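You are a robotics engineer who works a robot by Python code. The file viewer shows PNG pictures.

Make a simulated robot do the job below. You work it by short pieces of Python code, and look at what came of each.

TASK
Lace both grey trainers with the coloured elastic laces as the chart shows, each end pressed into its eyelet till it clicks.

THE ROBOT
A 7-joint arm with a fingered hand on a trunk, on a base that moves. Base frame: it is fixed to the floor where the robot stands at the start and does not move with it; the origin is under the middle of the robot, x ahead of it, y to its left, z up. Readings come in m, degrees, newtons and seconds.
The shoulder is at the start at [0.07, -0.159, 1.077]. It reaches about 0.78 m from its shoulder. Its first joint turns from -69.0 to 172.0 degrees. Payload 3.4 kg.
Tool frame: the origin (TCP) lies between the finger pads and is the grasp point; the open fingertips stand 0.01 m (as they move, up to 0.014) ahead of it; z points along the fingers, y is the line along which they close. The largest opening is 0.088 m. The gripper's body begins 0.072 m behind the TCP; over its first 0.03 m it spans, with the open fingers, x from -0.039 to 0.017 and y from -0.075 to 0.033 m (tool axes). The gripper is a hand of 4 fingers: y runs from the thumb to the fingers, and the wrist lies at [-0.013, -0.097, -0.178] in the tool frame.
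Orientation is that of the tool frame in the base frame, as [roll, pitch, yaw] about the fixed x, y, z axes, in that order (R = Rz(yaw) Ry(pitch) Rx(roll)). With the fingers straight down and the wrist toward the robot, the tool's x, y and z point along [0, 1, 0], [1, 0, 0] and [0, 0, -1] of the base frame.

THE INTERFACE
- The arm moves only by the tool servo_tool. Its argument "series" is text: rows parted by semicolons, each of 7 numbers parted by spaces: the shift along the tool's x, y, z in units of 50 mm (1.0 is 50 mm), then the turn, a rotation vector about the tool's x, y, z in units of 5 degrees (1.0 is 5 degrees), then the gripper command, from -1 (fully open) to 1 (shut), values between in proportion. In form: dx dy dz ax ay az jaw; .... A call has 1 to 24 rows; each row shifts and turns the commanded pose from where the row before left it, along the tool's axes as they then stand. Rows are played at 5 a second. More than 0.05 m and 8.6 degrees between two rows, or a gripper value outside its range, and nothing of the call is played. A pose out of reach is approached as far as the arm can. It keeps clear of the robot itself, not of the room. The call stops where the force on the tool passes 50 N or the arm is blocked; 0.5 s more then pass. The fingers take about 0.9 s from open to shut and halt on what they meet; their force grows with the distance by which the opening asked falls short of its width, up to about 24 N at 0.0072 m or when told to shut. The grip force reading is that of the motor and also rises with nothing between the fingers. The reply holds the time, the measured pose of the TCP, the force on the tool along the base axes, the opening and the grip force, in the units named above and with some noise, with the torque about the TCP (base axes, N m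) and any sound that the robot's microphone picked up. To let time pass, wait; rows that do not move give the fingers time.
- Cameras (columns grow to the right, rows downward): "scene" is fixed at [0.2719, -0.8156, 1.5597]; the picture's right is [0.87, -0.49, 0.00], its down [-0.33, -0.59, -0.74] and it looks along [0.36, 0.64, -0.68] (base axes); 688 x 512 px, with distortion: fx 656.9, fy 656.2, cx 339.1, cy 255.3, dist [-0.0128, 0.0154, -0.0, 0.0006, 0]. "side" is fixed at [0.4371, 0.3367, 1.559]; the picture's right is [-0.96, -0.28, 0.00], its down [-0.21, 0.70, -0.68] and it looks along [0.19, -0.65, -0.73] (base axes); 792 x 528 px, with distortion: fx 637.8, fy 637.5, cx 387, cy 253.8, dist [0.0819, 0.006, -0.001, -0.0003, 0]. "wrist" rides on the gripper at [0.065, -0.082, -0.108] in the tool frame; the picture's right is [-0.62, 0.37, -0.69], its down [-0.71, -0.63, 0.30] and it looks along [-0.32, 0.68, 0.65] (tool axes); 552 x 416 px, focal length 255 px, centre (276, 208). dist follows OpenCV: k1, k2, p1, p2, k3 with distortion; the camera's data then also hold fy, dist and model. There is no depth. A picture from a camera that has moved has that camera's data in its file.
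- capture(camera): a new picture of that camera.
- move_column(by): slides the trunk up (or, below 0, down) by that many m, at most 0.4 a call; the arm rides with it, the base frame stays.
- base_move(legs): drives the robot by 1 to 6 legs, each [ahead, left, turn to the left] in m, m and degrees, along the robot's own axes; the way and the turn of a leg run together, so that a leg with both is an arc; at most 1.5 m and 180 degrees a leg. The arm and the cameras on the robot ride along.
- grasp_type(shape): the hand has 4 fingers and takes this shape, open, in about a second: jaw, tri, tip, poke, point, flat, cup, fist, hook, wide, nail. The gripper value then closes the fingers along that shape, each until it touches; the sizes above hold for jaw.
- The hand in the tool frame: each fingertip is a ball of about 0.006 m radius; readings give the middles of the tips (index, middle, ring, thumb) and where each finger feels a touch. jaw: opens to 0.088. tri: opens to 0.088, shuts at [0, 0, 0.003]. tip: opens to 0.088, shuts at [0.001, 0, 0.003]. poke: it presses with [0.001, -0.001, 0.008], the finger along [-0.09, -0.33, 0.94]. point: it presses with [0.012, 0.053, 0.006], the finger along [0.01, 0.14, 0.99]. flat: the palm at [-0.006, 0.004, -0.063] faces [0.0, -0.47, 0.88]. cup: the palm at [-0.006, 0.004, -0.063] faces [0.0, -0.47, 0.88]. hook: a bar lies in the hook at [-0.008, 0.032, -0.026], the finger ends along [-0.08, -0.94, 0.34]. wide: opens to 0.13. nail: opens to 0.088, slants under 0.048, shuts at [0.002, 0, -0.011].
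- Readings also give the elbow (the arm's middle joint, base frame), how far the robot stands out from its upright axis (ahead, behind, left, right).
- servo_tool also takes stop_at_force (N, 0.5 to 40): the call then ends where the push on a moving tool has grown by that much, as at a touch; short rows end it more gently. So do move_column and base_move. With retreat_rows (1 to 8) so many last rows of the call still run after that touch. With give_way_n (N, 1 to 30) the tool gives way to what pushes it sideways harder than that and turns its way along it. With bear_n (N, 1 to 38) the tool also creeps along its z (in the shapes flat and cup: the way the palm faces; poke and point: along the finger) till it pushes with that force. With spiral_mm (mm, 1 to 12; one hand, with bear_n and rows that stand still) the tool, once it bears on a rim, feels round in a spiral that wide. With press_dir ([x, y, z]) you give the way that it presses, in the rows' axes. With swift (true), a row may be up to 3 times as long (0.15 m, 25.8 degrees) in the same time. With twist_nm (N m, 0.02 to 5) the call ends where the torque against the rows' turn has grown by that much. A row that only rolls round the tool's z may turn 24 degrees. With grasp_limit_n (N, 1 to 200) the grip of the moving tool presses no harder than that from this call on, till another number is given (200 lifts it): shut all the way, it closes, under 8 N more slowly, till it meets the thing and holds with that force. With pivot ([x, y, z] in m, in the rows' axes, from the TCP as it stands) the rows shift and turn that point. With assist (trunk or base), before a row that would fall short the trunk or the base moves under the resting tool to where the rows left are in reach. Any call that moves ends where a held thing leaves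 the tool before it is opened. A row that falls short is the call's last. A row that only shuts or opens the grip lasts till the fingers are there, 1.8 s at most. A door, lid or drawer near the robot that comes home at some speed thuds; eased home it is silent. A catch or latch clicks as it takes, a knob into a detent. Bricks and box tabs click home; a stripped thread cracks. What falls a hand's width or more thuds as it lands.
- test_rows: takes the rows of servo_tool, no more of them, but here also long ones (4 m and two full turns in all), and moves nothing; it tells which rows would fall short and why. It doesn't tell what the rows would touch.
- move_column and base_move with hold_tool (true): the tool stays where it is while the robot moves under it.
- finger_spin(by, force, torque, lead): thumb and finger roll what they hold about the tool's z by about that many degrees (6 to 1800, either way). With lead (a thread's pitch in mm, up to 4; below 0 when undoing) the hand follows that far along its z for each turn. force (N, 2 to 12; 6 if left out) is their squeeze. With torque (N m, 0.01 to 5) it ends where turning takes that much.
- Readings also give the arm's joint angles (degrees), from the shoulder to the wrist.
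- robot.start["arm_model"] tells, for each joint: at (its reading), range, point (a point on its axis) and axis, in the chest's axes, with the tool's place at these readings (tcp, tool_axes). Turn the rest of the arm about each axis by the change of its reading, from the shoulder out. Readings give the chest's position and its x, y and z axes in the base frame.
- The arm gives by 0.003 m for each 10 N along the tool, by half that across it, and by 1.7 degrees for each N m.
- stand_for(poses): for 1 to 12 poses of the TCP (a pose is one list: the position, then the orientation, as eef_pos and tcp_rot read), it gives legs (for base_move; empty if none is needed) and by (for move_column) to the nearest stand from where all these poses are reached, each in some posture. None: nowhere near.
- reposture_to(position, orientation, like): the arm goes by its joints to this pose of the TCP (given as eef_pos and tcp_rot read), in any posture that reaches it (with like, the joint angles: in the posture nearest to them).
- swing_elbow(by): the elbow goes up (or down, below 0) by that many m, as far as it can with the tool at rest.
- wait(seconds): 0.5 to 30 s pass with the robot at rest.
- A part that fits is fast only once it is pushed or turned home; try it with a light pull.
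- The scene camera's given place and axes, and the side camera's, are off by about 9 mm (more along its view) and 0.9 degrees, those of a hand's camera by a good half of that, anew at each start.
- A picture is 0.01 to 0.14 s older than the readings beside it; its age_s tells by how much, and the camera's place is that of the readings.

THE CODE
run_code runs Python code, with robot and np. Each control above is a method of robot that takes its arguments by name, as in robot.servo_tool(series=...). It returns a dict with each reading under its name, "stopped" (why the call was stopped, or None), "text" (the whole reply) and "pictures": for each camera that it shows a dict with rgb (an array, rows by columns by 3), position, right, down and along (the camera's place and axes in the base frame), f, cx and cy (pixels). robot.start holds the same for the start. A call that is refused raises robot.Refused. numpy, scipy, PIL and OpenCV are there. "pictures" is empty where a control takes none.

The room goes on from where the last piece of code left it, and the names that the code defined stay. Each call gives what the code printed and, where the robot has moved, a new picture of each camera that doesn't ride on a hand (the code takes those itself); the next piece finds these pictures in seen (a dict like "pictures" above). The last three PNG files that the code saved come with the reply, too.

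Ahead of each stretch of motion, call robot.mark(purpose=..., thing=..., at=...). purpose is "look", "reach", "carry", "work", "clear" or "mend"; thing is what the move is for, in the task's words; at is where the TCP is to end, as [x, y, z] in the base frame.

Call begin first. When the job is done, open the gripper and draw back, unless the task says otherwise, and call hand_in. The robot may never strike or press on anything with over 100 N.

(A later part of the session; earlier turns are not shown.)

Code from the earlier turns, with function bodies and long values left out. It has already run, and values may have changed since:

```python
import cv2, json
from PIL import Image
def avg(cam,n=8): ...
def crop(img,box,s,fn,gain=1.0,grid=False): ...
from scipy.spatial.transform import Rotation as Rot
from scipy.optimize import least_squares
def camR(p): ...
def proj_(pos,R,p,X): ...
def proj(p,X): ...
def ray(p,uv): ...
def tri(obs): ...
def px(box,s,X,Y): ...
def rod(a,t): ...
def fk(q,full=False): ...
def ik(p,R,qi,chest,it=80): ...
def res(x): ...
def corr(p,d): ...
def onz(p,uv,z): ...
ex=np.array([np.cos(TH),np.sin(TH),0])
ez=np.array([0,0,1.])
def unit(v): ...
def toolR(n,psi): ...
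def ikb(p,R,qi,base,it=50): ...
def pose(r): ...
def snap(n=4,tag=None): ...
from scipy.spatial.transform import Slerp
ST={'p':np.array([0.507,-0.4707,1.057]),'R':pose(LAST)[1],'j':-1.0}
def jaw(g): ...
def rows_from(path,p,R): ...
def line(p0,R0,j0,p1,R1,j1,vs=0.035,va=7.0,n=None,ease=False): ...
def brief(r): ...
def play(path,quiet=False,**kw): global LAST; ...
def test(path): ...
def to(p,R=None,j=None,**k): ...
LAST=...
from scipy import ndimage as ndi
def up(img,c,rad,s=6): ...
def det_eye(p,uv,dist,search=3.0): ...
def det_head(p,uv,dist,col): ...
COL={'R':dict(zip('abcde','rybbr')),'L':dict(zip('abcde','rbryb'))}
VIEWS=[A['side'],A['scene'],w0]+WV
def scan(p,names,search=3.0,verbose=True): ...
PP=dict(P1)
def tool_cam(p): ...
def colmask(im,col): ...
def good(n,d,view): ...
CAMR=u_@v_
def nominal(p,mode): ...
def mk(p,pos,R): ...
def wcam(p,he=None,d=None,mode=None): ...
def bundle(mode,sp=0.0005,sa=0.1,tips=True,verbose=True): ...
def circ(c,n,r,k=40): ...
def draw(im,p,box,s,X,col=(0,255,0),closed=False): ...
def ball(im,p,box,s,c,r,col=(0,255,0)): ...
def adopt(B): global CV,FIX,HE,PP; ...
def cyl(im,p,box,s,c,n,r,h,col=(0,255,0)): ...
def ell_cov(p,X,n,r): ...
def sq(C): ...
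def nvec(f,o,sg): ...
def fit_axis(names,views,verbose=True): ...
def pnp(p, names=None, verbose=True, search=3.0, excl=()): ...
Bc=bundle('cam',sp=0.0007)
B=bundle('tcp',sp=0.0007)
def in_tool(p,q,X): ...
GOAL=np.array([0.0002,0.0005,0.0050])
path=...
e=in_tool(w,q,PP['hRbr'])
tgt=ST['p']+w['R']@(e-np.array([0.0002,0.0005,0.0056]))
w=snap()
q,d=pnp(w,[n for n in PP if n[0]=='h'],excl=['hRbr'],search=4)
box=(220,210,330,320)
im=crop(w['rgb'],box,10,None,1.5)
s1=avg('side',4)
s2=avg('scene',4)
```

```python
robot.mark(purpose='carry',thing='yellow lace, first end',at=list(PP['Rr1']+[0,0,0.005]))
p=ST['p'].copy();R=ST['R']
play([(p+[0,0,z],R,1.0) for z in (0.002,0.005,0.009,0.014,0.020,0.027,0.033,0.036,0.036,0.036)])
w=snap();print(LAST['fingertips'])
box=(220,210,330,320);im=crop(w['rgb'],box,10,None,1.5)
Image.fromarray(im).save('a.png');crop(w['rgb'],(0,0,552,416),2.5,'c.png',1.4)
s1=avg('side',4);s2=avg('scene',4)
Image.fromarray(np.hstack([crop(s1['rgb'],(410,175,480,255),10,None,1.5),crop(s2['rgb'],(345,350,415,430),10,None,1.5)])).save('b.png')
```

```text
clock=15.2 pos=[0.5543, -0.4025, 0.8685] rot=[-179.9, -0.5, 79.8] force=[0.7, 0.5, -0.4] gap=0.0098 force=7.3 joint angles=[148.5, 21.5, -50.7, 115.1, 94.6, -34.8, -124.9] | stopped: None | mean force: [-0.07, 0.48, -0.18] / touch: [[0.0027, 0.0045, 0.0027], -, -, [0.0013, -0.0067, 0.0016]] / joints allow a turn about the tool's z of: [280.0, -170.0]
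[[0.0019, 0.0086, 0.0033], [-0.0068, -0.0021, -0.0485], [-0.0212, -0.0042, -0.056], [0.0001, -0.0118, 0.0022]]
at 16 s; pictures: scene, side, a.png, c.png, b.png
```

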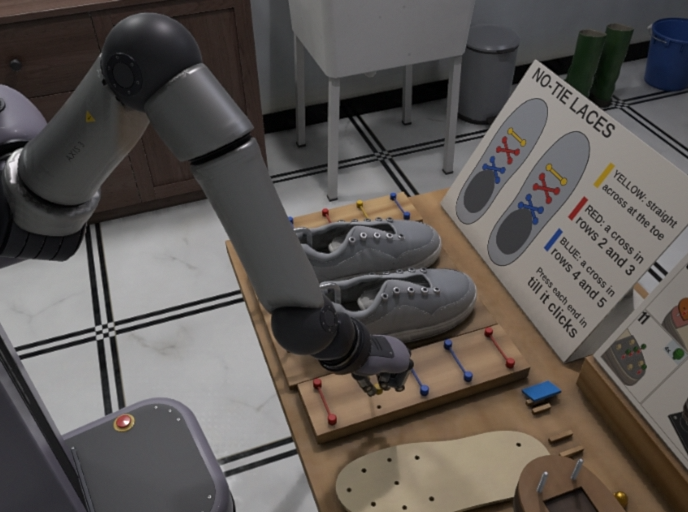

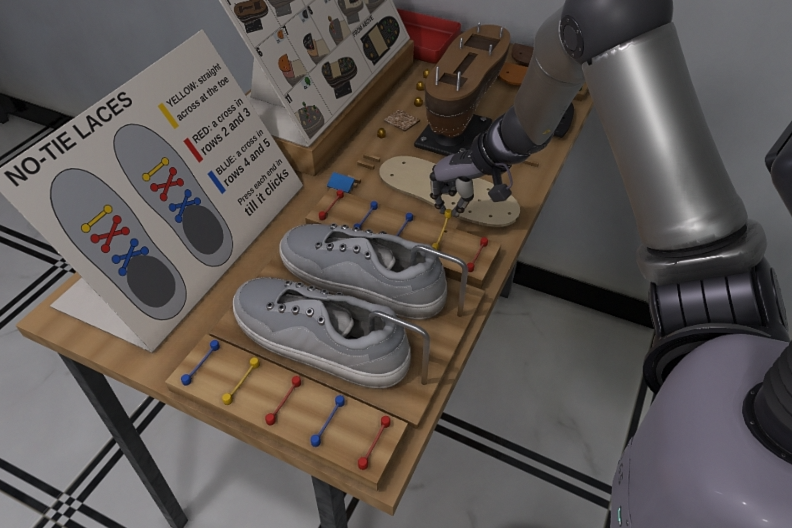

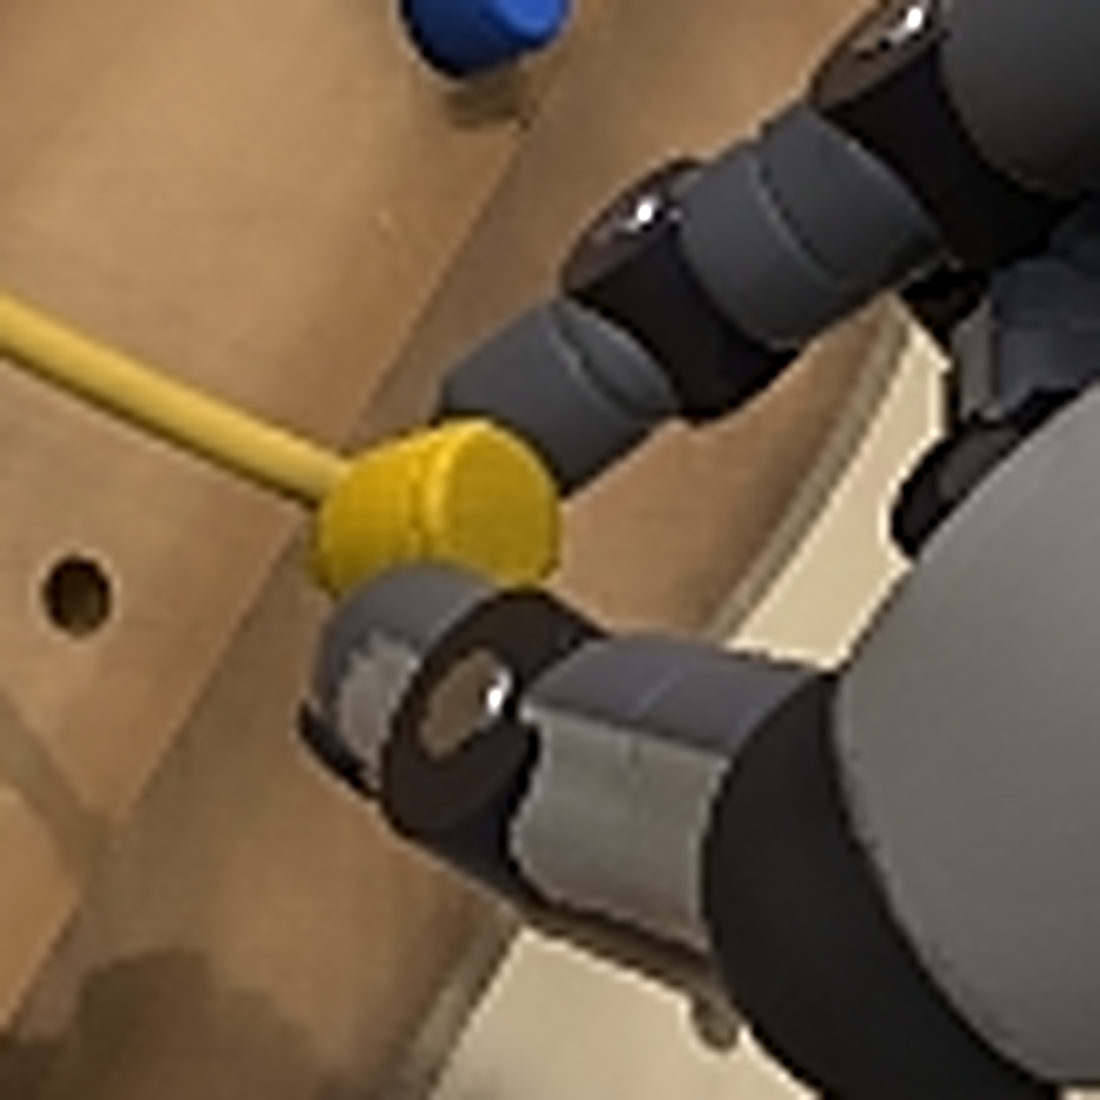

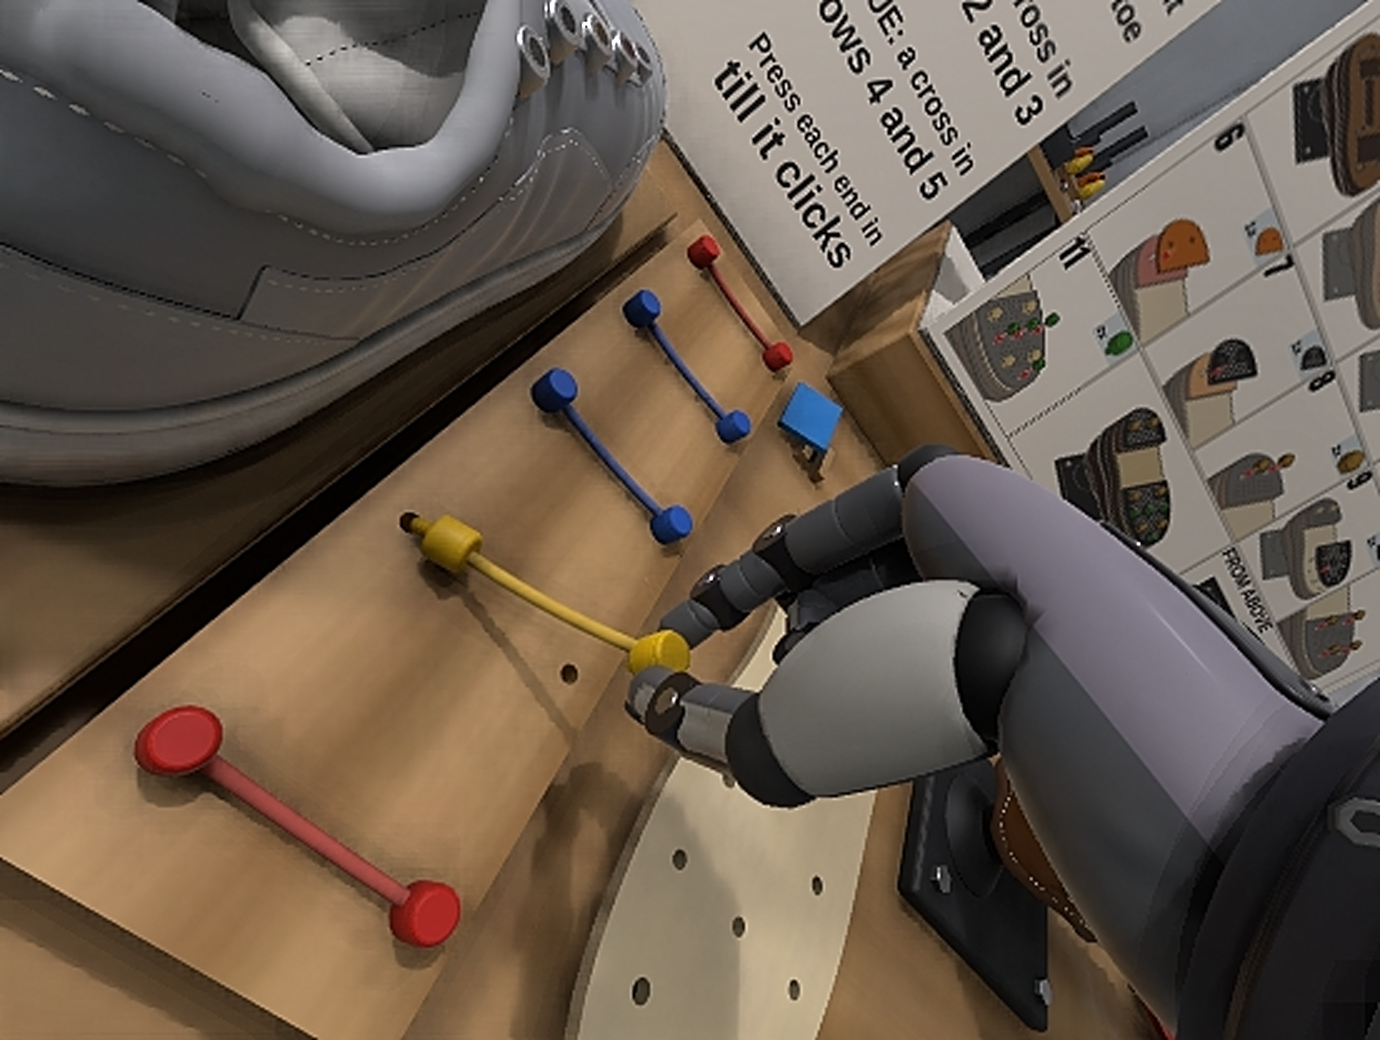

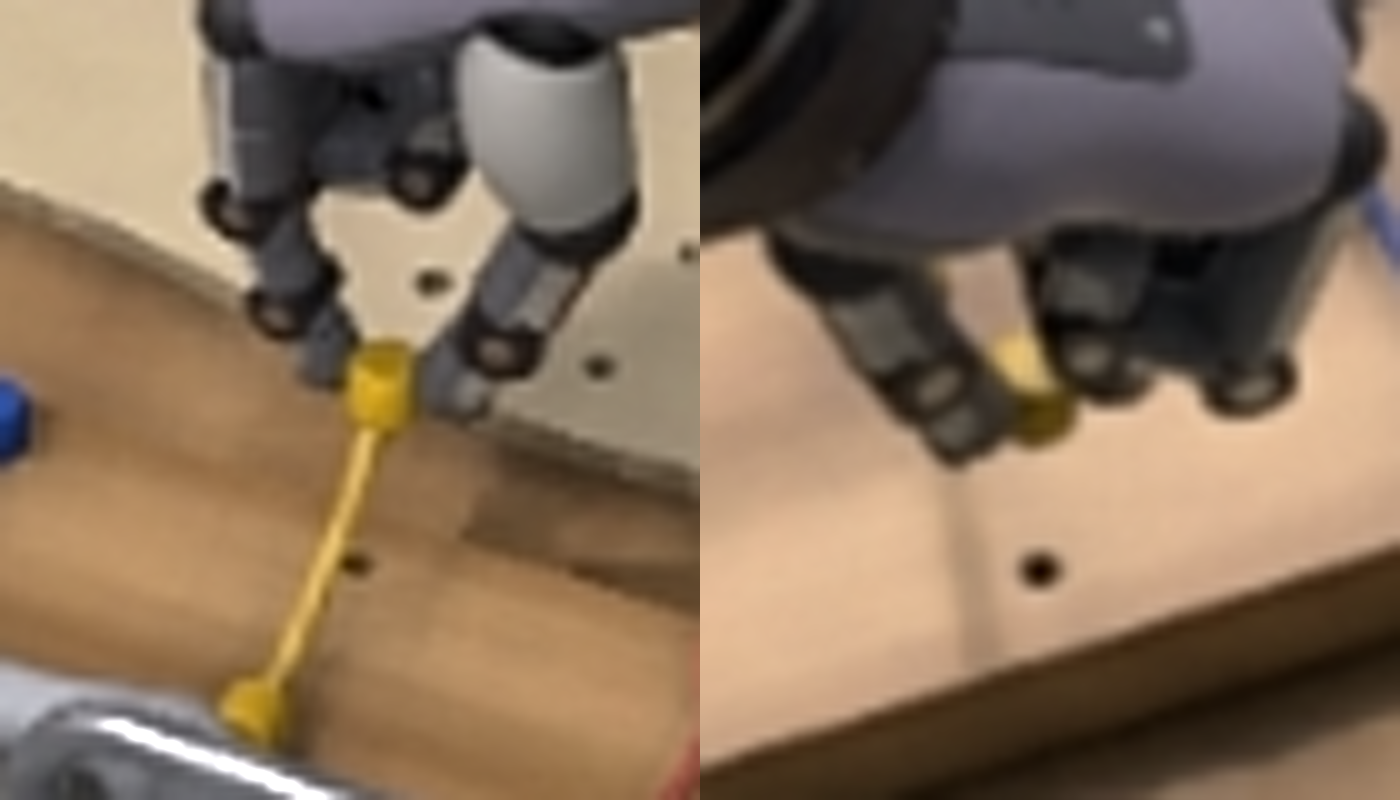

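```python
w=snap(10);q,d=pnp(w,[n for n in PP if n[0]=='h' and n[2]!='b'],search=4)
crop(w['rgb'],(150,192,290,285),11,'a.png',1.6)
s1=avg('side',10);s2=avg('scene',10)
Image.fromarray(np.hstack([crop(s1['rgb'],(425,200,465,255),18,None,1.5),crop(s2['rgb'],(360,365,400,420),18,None,1.5)])).save('b.png')
```

```text
pnp mm [ 1.39  0.19 -0.51] deg [0.01 0.02 0.01] {'hRal': 0.1, 'hRar': 0.1, 'hRcl': 0.1, 'hRcr': 0.0, 'hRdl': 0.1, 'hRdr': 0.1, 'hRel': 0.1, 'hRer': 0.1}
at 16 s; pictures: a.png, b.png
```

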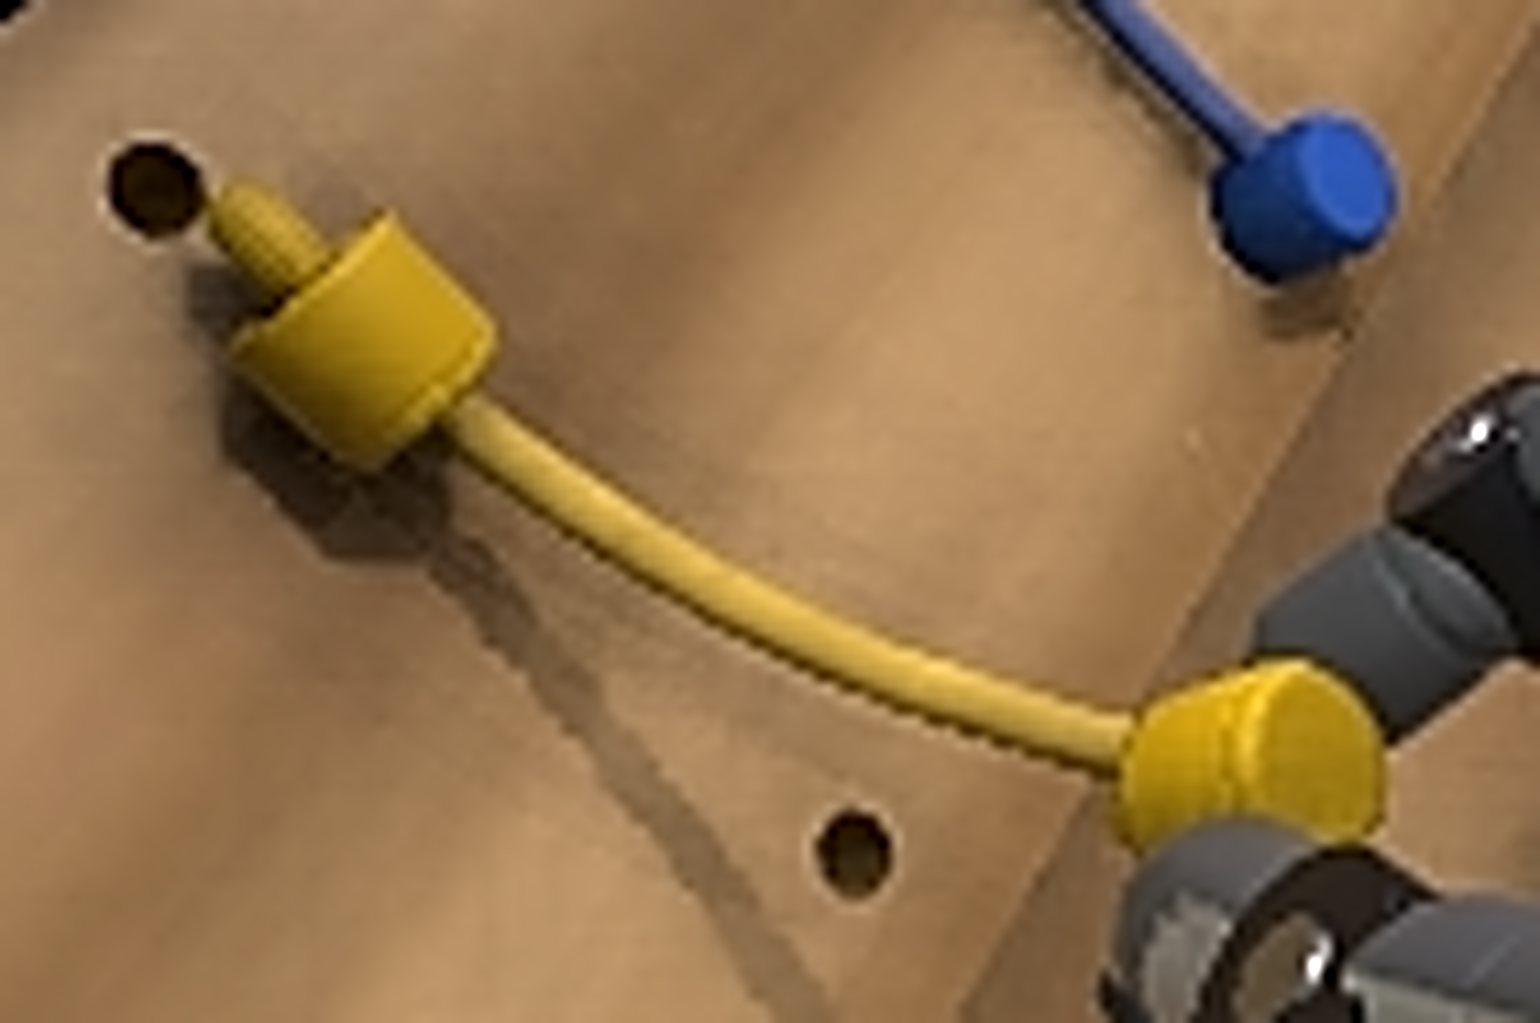

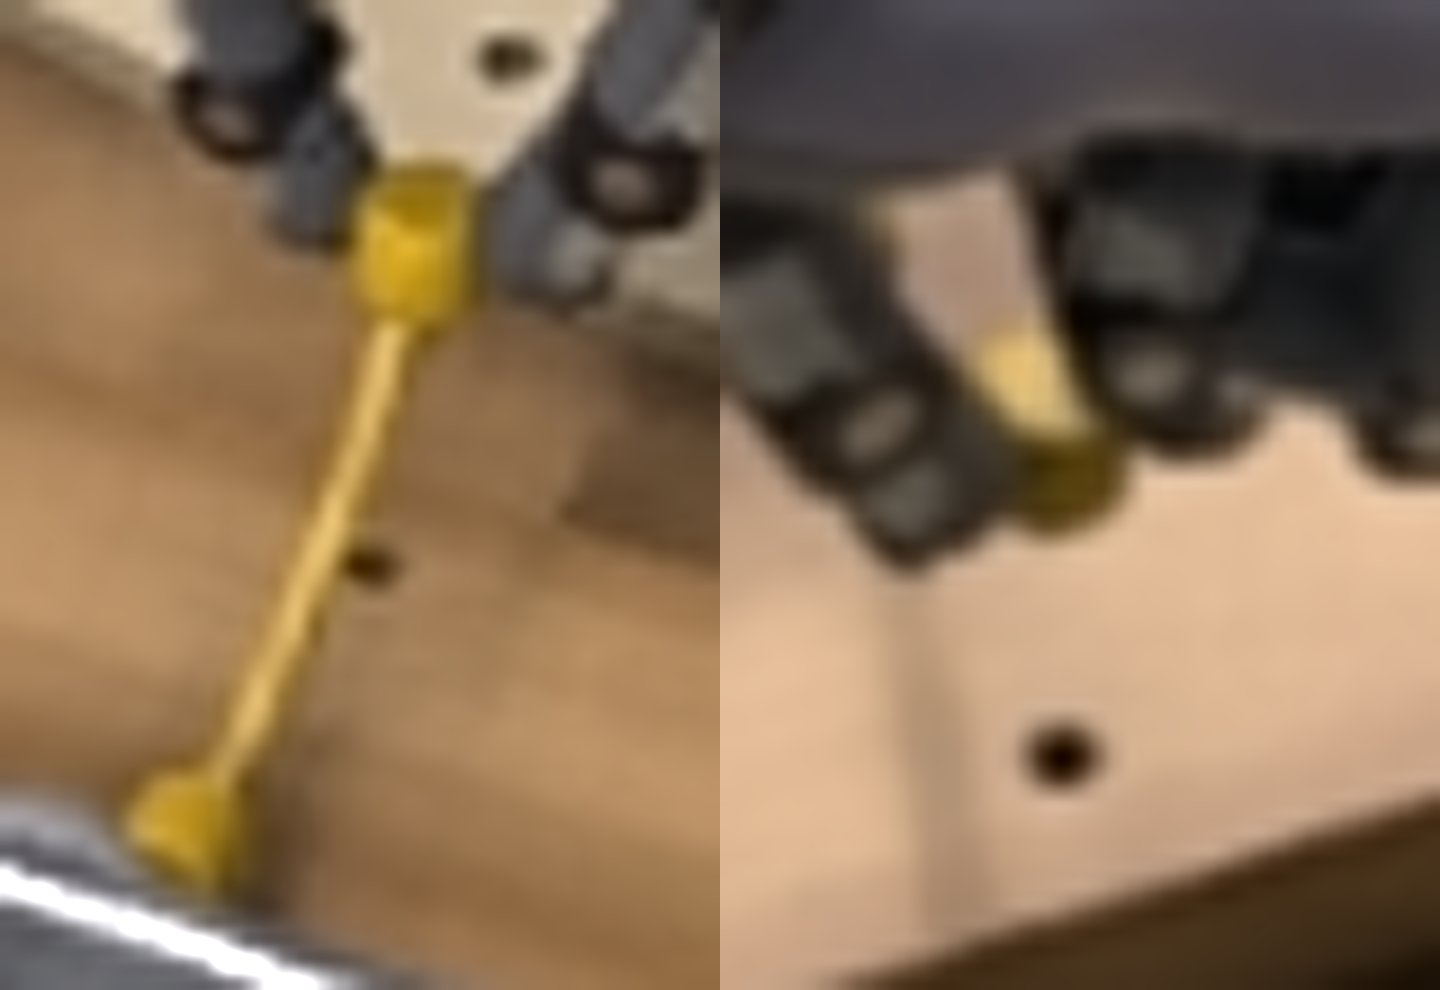

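```python
PEG=dict(r=.006,h=.010,ch=.0008,pr=.0022,pl=.007,tl=.0015,tr=.0012)
def basis(n):
    n=unit(n);a=unit(np.cross(n,[0.3,0.9,0.31]));return a,np.cross(n,a),n
def peg_rings(c,n,G=PEG):
    n=unit(n);h=G['h']/2
    return [circ(c+n*h,n,G['r']-G['ch']),circ(c+n*(h-G['ch']),n,G['r']),circ(c-n*h,n,G['r']),circ(c-n*h,n,G['pr']),circ(c-n*(h+G['pl']-G['tl']),n,G['pr']),circ(c-n*(h+G['pl']),n,G['tr'])]
def draw_peg(im,p,box,s,c,n,G=PEG):
    for k,Rg in enumerate(peg_rings(c,n,G)): draw(im,p,box,s,Rg,(0,255,0) if k<2 else (255,0,255))
def hull_sd(poly,pts):
    h=cv2.convexHull(poly.astype(np.float32),returnPoints=False)[:,0];P=poly[h];E=np.roll(P,-1,0)-P;L=np.linalg.norm(E,axis=1);k=L>1e-6;P,E,L=P[k],E[k],L[k]
    N=np.c_[E[:,1],-E[:,0]]/L[:,None]
    if ((P.mean(0)-P[0])@N[0])>0:N=-N
    return ((pts[:,None,:]-P[None])*N[None]).sum(2).max(1)
def contour(p,uv,rad,col,s=8):
    im,x0,y0=up(p['rgb'],uv,rad,s);m=ndi.binary_fill_holes(colmask(im,col))
    cs,_=cv2.findContours(m.astype(np.uint8),cv2.RETR_EXTERNAL,cv2.CHAIN_APPROX_NONE)
    c=max(cs,key=len)[:,0,:].astype(float);k=(c.min(1)>1)&(c.max(1)<2*rad*s-2)
    return (c[k][::3]+.5)/s+[x0,y0]
box=(150,192,205,242);s=22
pts=contour(w,px((150,192),11,340,320),22,'y')
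c0=onz(q,px((150,192),11,365,345),0.828);print(c0,PP['hRbl'])
def f(x):
    G=dict(PEG,h=x[4]/1000,pl=x[5]/1000,pr=x[6]/1000,r=x[7]/1000)
    c=np.array([x[0],x[1],0.828]);n=np.array([np.cos(x[2])*np.cos(x[3]),np.sin(x[2])*np.cos(x[3]),np.sin(x[3])])
    Rg=[proj(q,r_) for r_ in peg_rings(c,n,G)]
    return np.r_[np.minimum(hull_sd(np.vstack(Rg[:3]),pts),hull_sd(np.vstack(Rg[3:]),pts)),x[3]*5]
so=least_squares(f,[c0[0],c0[1],-1.75,0,10,7,2.2,6],loss='cauchy',f_scale=0.4,x_scale=[.001,.001,.05,.05,1,1,1,1]);x=so.x;print(x)
im=crop(w['rgb'],box,s,None,1.6);n=np.array([np.cos(x[2])*np.cos(x[3]),np.sin(x[2])*np.cos(x[3]),np.sin(x[3])])
LY=np.array([x[0],x[1],.828])
draw_peg(im,q,box,s,LY,n,dict(PEG,h=x[4]/1000,pl=x[5]/1000,pr=x[6]/1000,r=x[7]/1000))
for u in pts: cv2.circle(im,tuple(np.round((u-box[:2])*s).astype(int)),1,(255,255,255),-1)
Image.fromarray(im).save('a.png')
```

```text
[ 0.5635 -0.3543  0.828 ] [ 0.5675 -0.3408  0.8268]
[ 0.5639 -0.3549 -1.6543 -0.184   9.525   7.9404  2.2443  6.1672]
at 16 s; pictures: a.png
```

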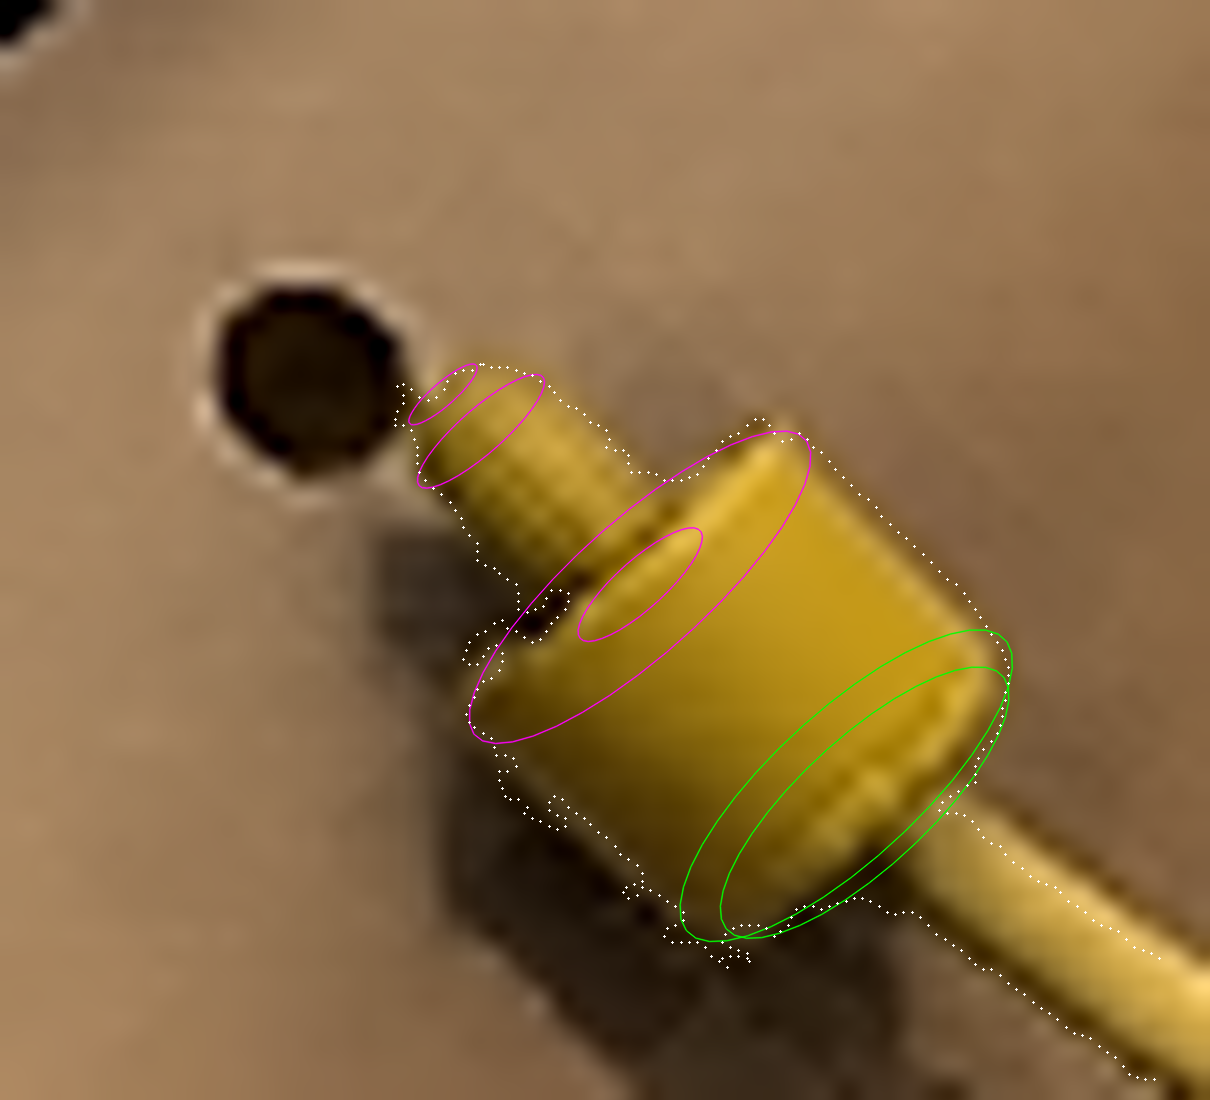

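```python
def spline(pts,n,R0=None,R1=None,j=1.0):
    from scipy.interpolate import CubicSpline
    pts=np.array(pts);d=np.r_[0,np.cumsum(np.linalg.norm(np.diff(pts,axis=0),axis=1))];d/=d[-1]
    cs=CubicSpline(d,pts,bc_type='natural');R0=ST['R'] if R0 is None else R0;R1=R0 if R1 is None else R1
    sl=Slerp([0,1],Rot.from_matrix([R0,R1]));out=[]
    for i in range(1,n+1):
        t=i/n;t=3*t*t-2*t**3;out.append((cs(t),sl(t).as_matrix(),j))
    return out
p=ST['p'].copy();off=w['tcp']-p
top=np.array([LY[0],LY[1],0.892])-off
path=spline([p,(p+top)/2+[0,-0.005,0.004],top+[0,-0.003,0],top+[0,0,0.025],top+[0,0,0.095]],16)
play(path)
frames=[]
for i in range(6):
    p_=robot.capture(camera='wrist')['pictures']['wrist'];frames.append(crop(p_['rgb'],(170,220,300,330),4,None,1.5))
Image.fromarray(np.vstack([np.hstack(frames[:3]),np.hstack(frames[3:])])).save('a.png')
crop(p_['rgb'],(0,0,552,416),2.5,'b.png',1.4)
```

```text
clock=20.1 pos=[0.5666, -0.3532, 0.9884] rot=[-179.8, -0.5, 79.8] force=[-0.6, 0.3, -0.3] gap=0.0083 force=7.6 joint angles=[155.7, -3.1, -56.6, 120.1, 77.6, -44.5, -95.8] | stopped: None | touch: [[0.0015, 0.0049, 0.0033], -, -, [0.0025, -0.0067, 0.0019]] / joints allow a turn about the tool's z of: [30.0, -180.0]
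at 20 s; pictures: scene, side, a.png, b.png
```

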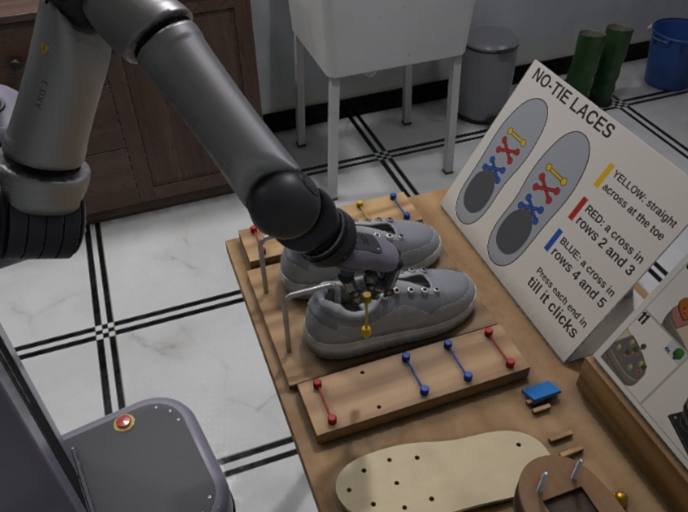

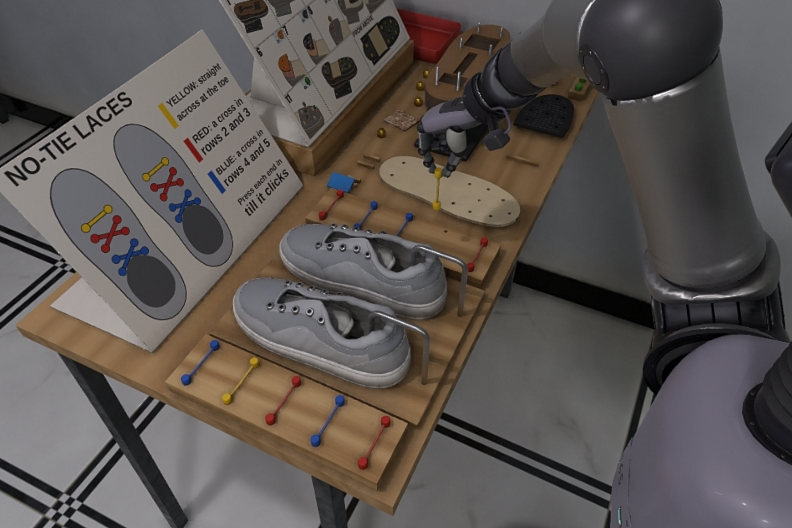

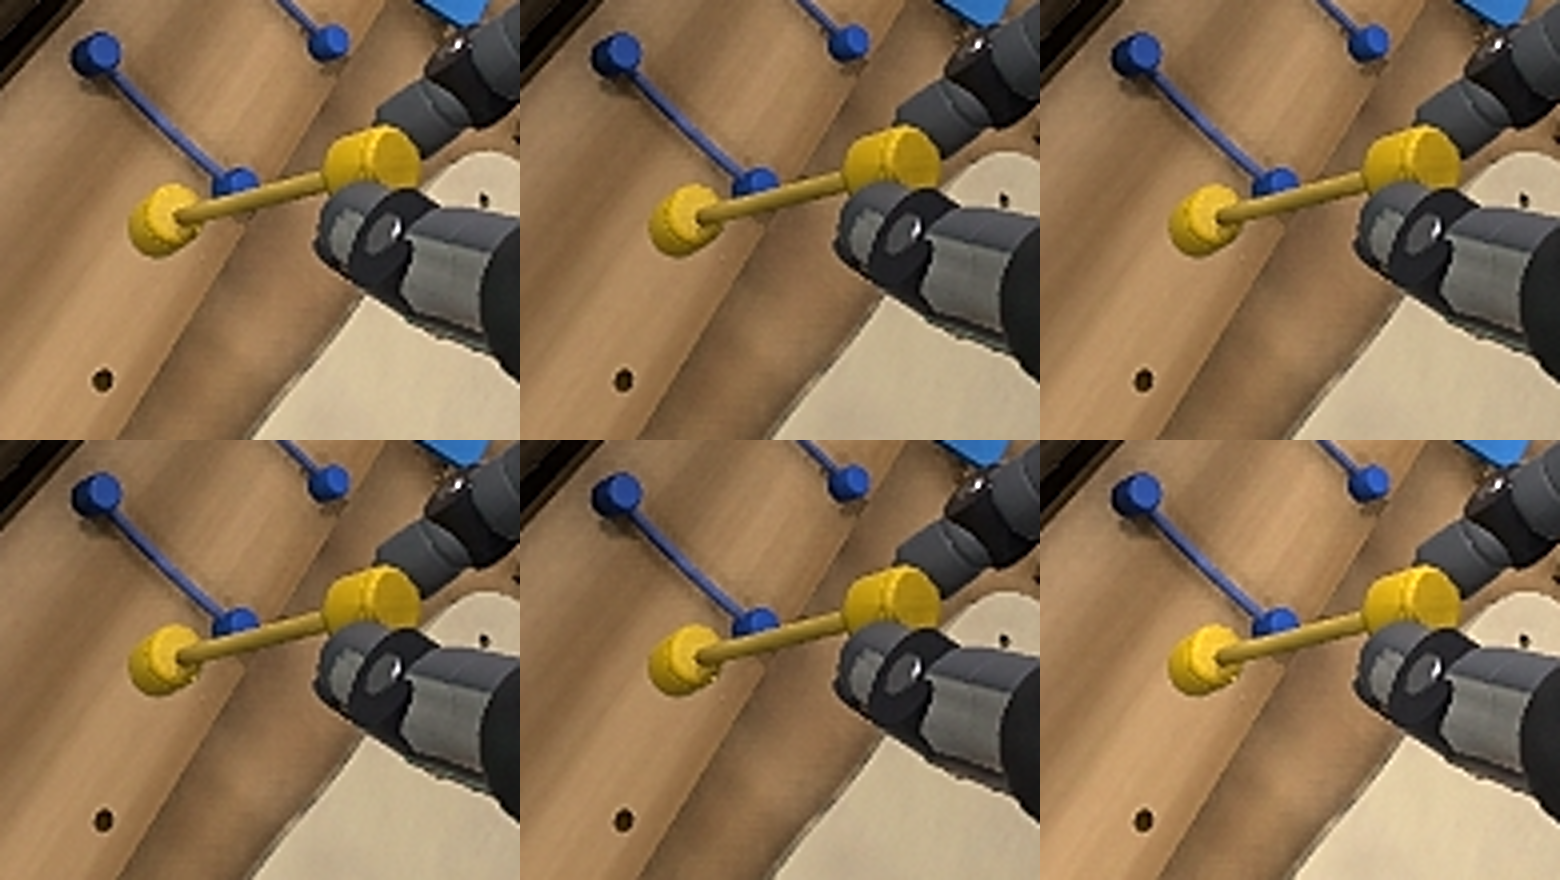

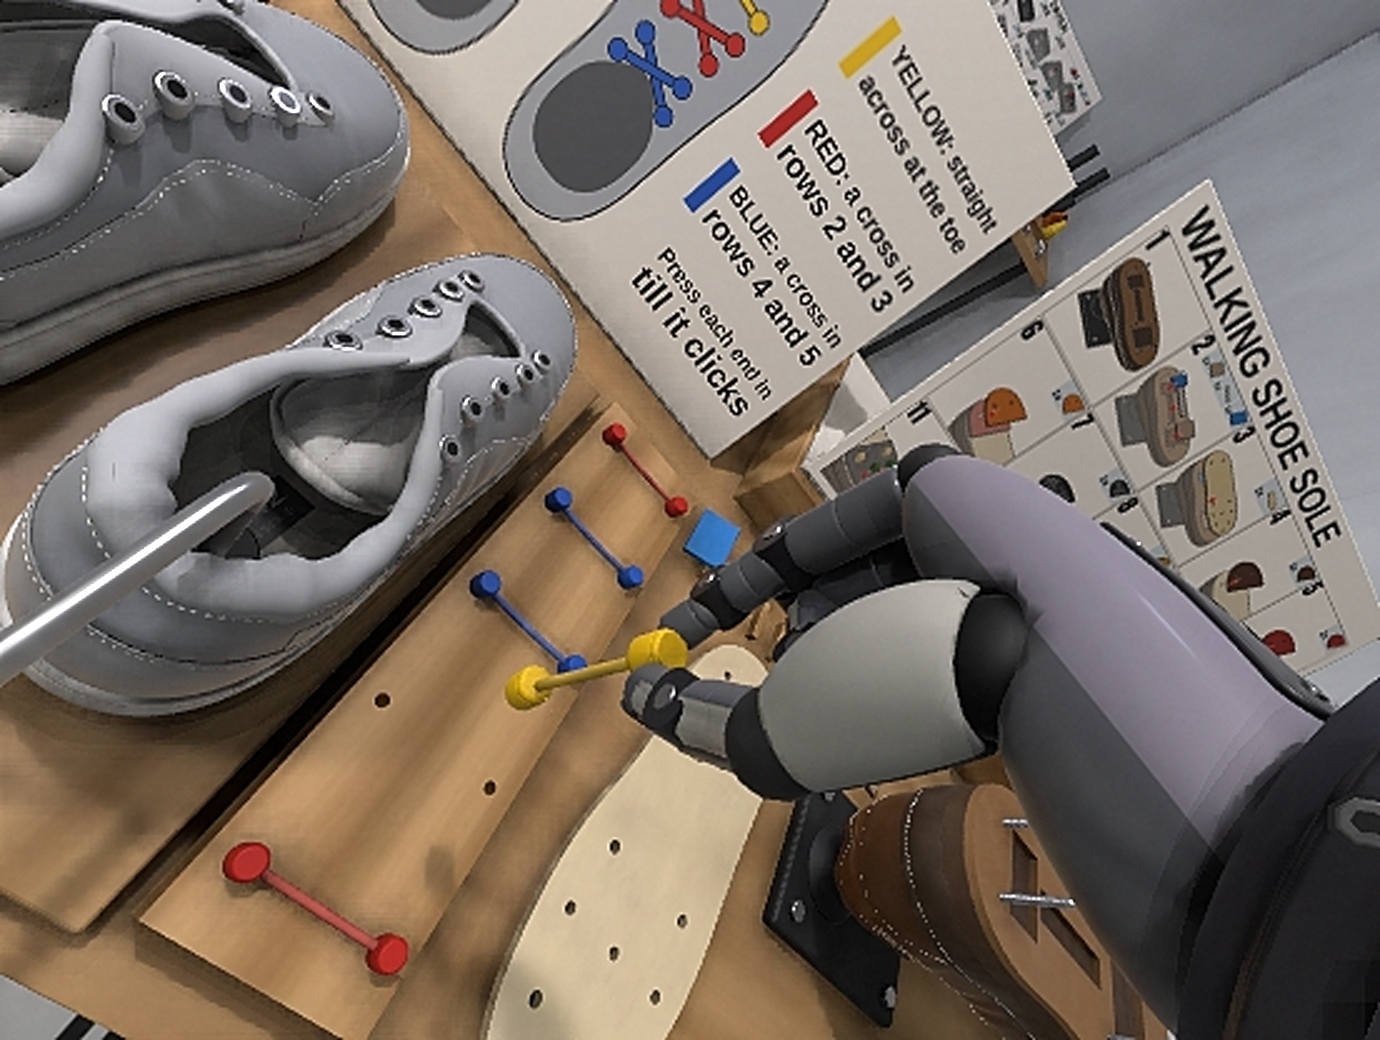

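```python
w=snap(10);q,d=pnp(w,excl=['hRbl','hRbr','hRcr'],search=4)
s1=avg('side',12);s2=avg('scene',12)
Image.fromarray(np.hstack([crop(s1['rgb'],(420,160,456,220),18,None,1.5),crop(s2['rgb'],(349,285,385,345),18,None,1.8)])).save('b.png')
crop(w['rgb'],(195,240,285,295),16,'a.png',1.3)
```

```text
pnp mm [ 0.01 -0.45 -1.1 ] deg [-0.26  0.01 -0.07] {'Lr1': 0.4, 'Lr2': 0.2, 'Lr3': 0.3, 'Lr4': 0.2, 'Lr5': 0.4, 'Rl1': 0.4, 'Rl2': 0.3, 'Rl3': 0.3, 'Rl4': 3.2, 'Rl5': 0.2, 'Rr1': 0.2, 'Rr2': 0.3, 'Rr3': 0.1, 'Rr4': 0.1, 'Rr5': 0.1, 'hRal': 0.3, 'hRar': 0.2, 'hRcl': 0.1, 'hRdl': 0.1, 'hRdr': 0.2, 'hRel': 0.2, 'hRer': 0.2}
at 21 s; pictures: b.png, a.png
```

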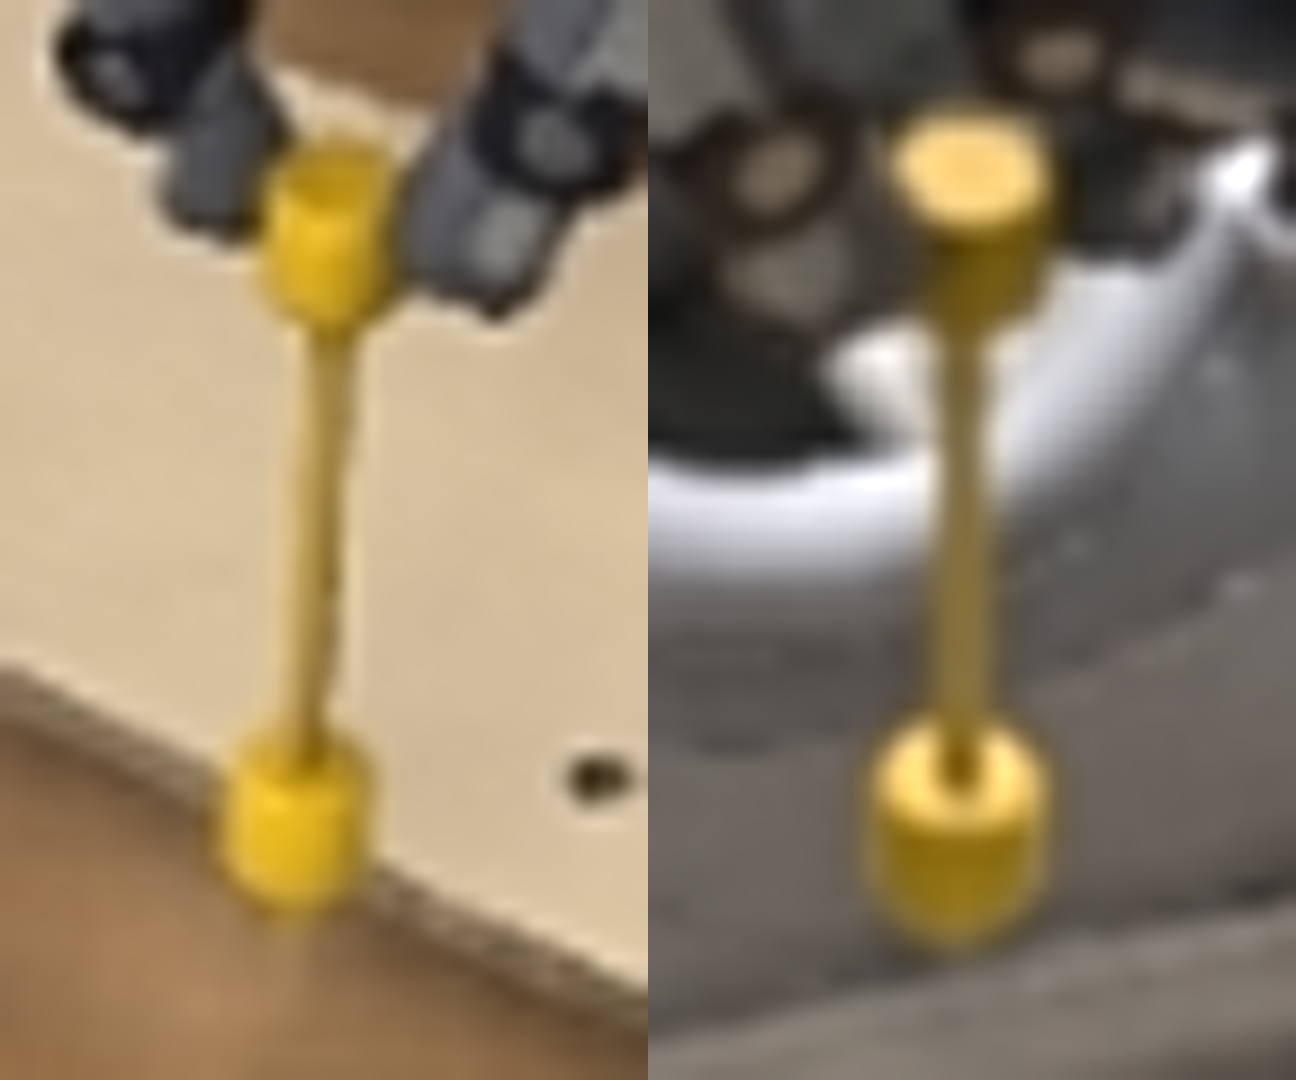

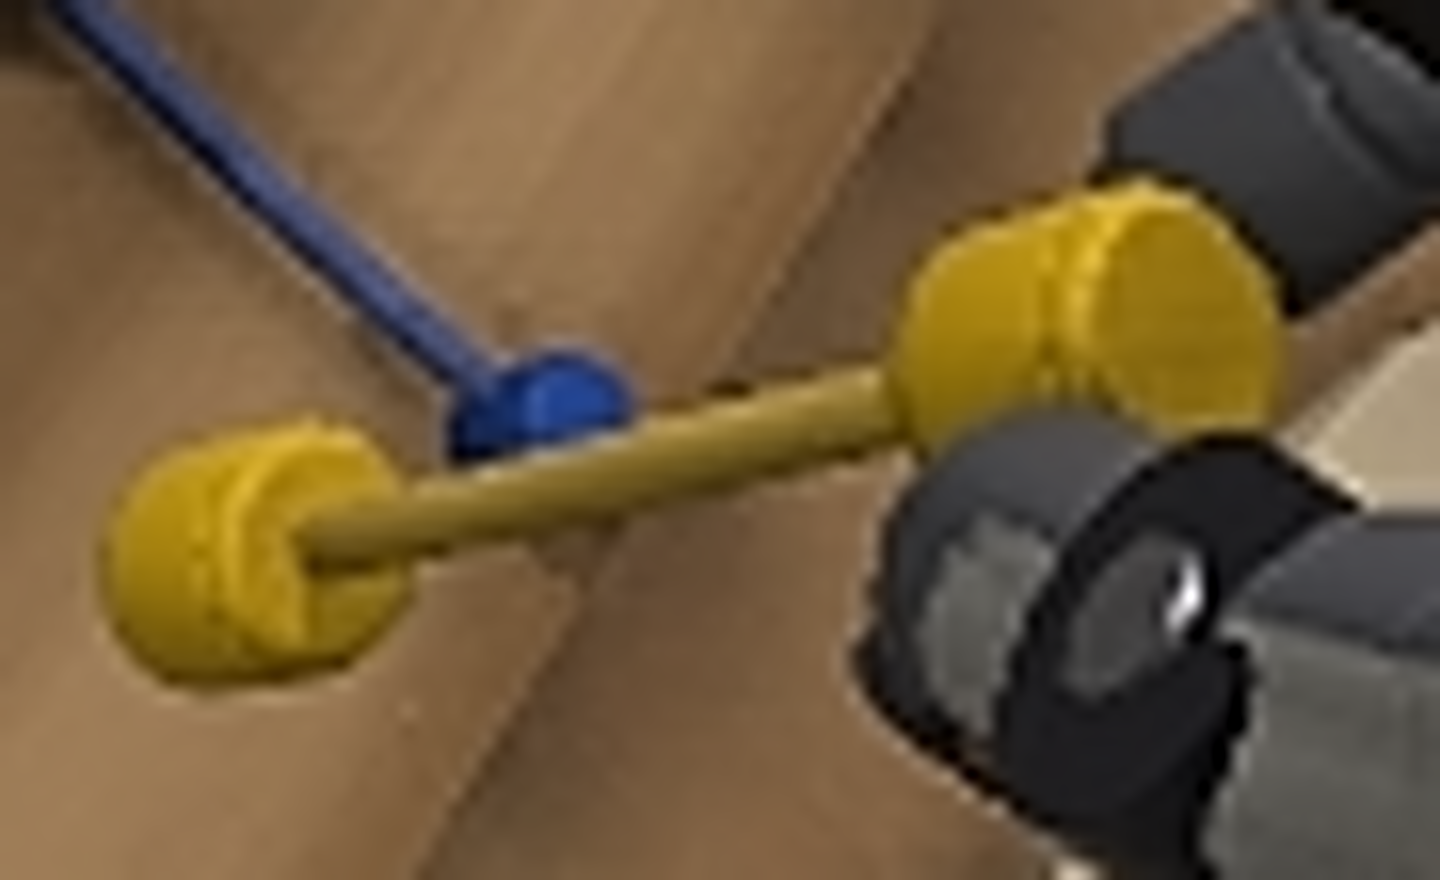

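```python
from scipy.special import expit
def rings2(p,c,n,G=PEG):
    n=unit(n);h=G['h']/2
    return [proj(p,circ(c+n*h,n,G['r']-G['ch'],33)[:-1]),proj(p,circ(c+n*(h-G['ch']),n,G['r'],33)[:-1]),proj(p,circ(c-n*h,n,G['r'],33)[:-1])]
def alpha_img(im,col):
    R,G,B=[im[...,i] for i in range(3)];sm=R+G+B+15
    if col=='r': return (R-np.maximum(G,B))/sm
    if col=='b': return (B-R)/sm
    return (G-1.45*B)/sm
ATH={'r':0.27,'b':0.14,'y':0.13}
def contour(p,uv,rad,col,s=6):
    im,x0,y0=up(p['rgb'],uv,rad,s);a=alpha_img(im,col);m=a>ATH[col]
    if col=='y': m&=im[...,1]>0.55*im[...,0]
    m=ndi.binary_fill_holes(m)
    lab,n=ndi.label(m);c=((np.array(uv)-[x0,y0])*s).astype(int)
    if n==0: return None,None
    dd,ii=ndi.distance_transform_edt(~m,return_indices=True);k=lab[ii[0][c[1],c[0]],ii[1][c[1],c[0]]];m=lab==k
    cs,_=cv2.findContours(m.astype(np.uint8),cv2.RETR_EXTERNAL,cv2.CHAIN_APPROX_NONE)
    c=max(cs,key=len)[:,0,:].astype(float);k=(c.min(1)>1)&(c.max(1)<2*rad*s-2)
    pts=(c[k][::4]+.5)/s+[x0,y0]
    dt=ndi.distance_transform_edt(m)[s//2::s,s//2::s]/s;yy,xx=np.nonzero(dt>1.3)
    return pts,np.c_[xx+x0,yy+y0]
def seg_d(P,a,b):
    t=np.clip((P-a)@(b-a)/((b-a)@(b-a)),0,1);return np.linalg.norm(P-a-t[:,None]*(b-a),axis=1)
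def head_terms(p,c0,n0,col,cord_to=None,occl=(),shade=True,cord_hidden=False):
    uv=proj(p,c0)[0];dist=((c0-p['position'])@camR(p))[2];k=p['f']/dist
    pts,pix=contour(p,uv,int(k*0.0125+3),col)
    if pts is None: return None
    Rg=rings2(p,c0,n0);sd=hull_sd(np.vstack(Rg),pts);keep=np.abs(sd)<max(k*0.002,1.5)
    pc=pix+0.5;kp=hull_sd(np.vstack(Rg),pc)<0.5
    if cord_to is not None:
        b=proj(p,cord_to)[0];keep&=seg_d(pts,uv,b)>k*0.0022+1.0
        if not cord_hidden: kp&=seg_d(pc,uv,b)>k*0.0022+1.0
    for poly in occl: keep&=hull_sd(poly,pts)>1.0;kp&=hull_sd(poly,pc)>1.0
    pts=pts[keep];pix=pix[kp];pc=pix+0.5
    H,W=p['rgb'].shape[:2];L=p['rgb'][np.clip(pix[:,1],0,H-1),np.clip(pix[:,0],0,W-1)].sum(1);L=L/max(L.mean(),1) if len(L) else L
    def f(c,n,bias=0):
        Rg=rings2(p,c,n);r=[(hull_sd(np.vstack(Rg),pts)-bias)/0.3*0.6]
        if shade and len(pc)>40:
            a0=expit(-hull_sd(Rg[0],pc)/0.28);a1=expit(-hull_sd(np.vstack(Rg[:2]),pc)/0.28)
            t=Rg[0].mean(0);ax=t-Rg[2].mean(0);ax/=np.linalg.norm(ax);dv=(pc-t)/(k*0.006);u=dv@[-ax[1],ax[0]];v=dv@ax;ph=np.arctan2(u,v)
            Bm=[a0,a0*u,a0*v]+[(a1-a0)*g for g in (1,np.cos(ph),np.sin(ph),np.cos(2*ph),np.sin(2*ph))]+[(1-a1)*u**j for j in range(4)]
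            Bm=np.array(Bm).T;co=np.linalg.solve(Bm.T@Bm+1e-3*np.eye(Bm.shape[1]),Bm.T@L);r.append((Bm@co-L)/0.05*0.6)
        return np.concatenate(r)
    f.pts=pts;return f
def fit_head(p,c0,n0,col,depth_prior=None,free_n=True,iters=2,**kw):
    c=c0.copy();n=unit(n0);a,b,_=basis(n0);x=np.zeros(6)
    pri=depth_prior or (lambda c,n:[(c-c0)@unit(c0-p['position'])/0.0003])
    for it in range(iters):
        f=head_terms(p,c,n,col,**kw)
        def g(x):
            c=c0+x[:3]/1000;n=unit(unit(n0)+np.radians(x[3])*a+np.radians(x[4])*b)
            return np.r_[f(c,n,x[5]),pri(c,n),x[3:5]/(25 if free_n else 0.05),x[5]/0.3]
        s=least_squares(g,x,loss='soft_l1',x_scale=[.3,.3,.3,3,3,.3]);x=s.x
        c=c0+x[:3]/1000;n=unit(unit(n0)+np.radians(x[3])*a+np.radians(x[4])*b)
    return c,n,x[5],f,s.cost
for vi in (5,4):
  for n_ in ('hRbl','hRcl','hRcr','hRar','hRdl'):
    oth=n_[:3]+('r' if n_[3]=='l' else 'l')
    c,n,bi,f,co=fit_head(CV[vi],PP[n_],unit(ez+0.08*ex),COL['R'][n_[2]],cord_to=PP[oth]-[0,0,.008],cord_hidden=True)
    print(vi,n_,(c-PP[n_])*1000,np.degrees(n[:2]),round(bi,2),round(co))
```

```text
5 hRbl [ 0.1326 -0.0873 -0.0104] [ 2.354  -0.0009] -0.51 127
5 hRcl [0.135  0.1084 0.1144] [0.0126 0.3949] -0.93 66
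5 hRcr [ 0.0454 -0.131   0.1272] [-0.3209 -1.7553] -0.63 40
5 hRar [ 0.1621 -0.3623 -0.2672] [1.1048 1.4263] -0.43 153
5 hRdl [ 0.0611 -0.0075  0.05  ] [ 1.1726 -5.1745] -0.76 55
4 hRbl [-0.0601  0.0566 -0.0529] [2.2496 1.5094] -0.38 58
4 hRcl [0.1657 0.1026 0.0659] [0.0301 0.579 ] -0.94 21
4 hRcr [ 0.0655 -0.1153  0.0667] [ -0.907  -10.0608] -0.6 10
4 hRar [ 0.1281 -0.067  -0.0546] [ 0.8383 -0.862 ] -0.42 39
4 hRdl [0.0694 0.1359 0.0259] [0.3024 1.1348] -0.82 16
at 21 s; pictures: none, as the robot has not moved
```

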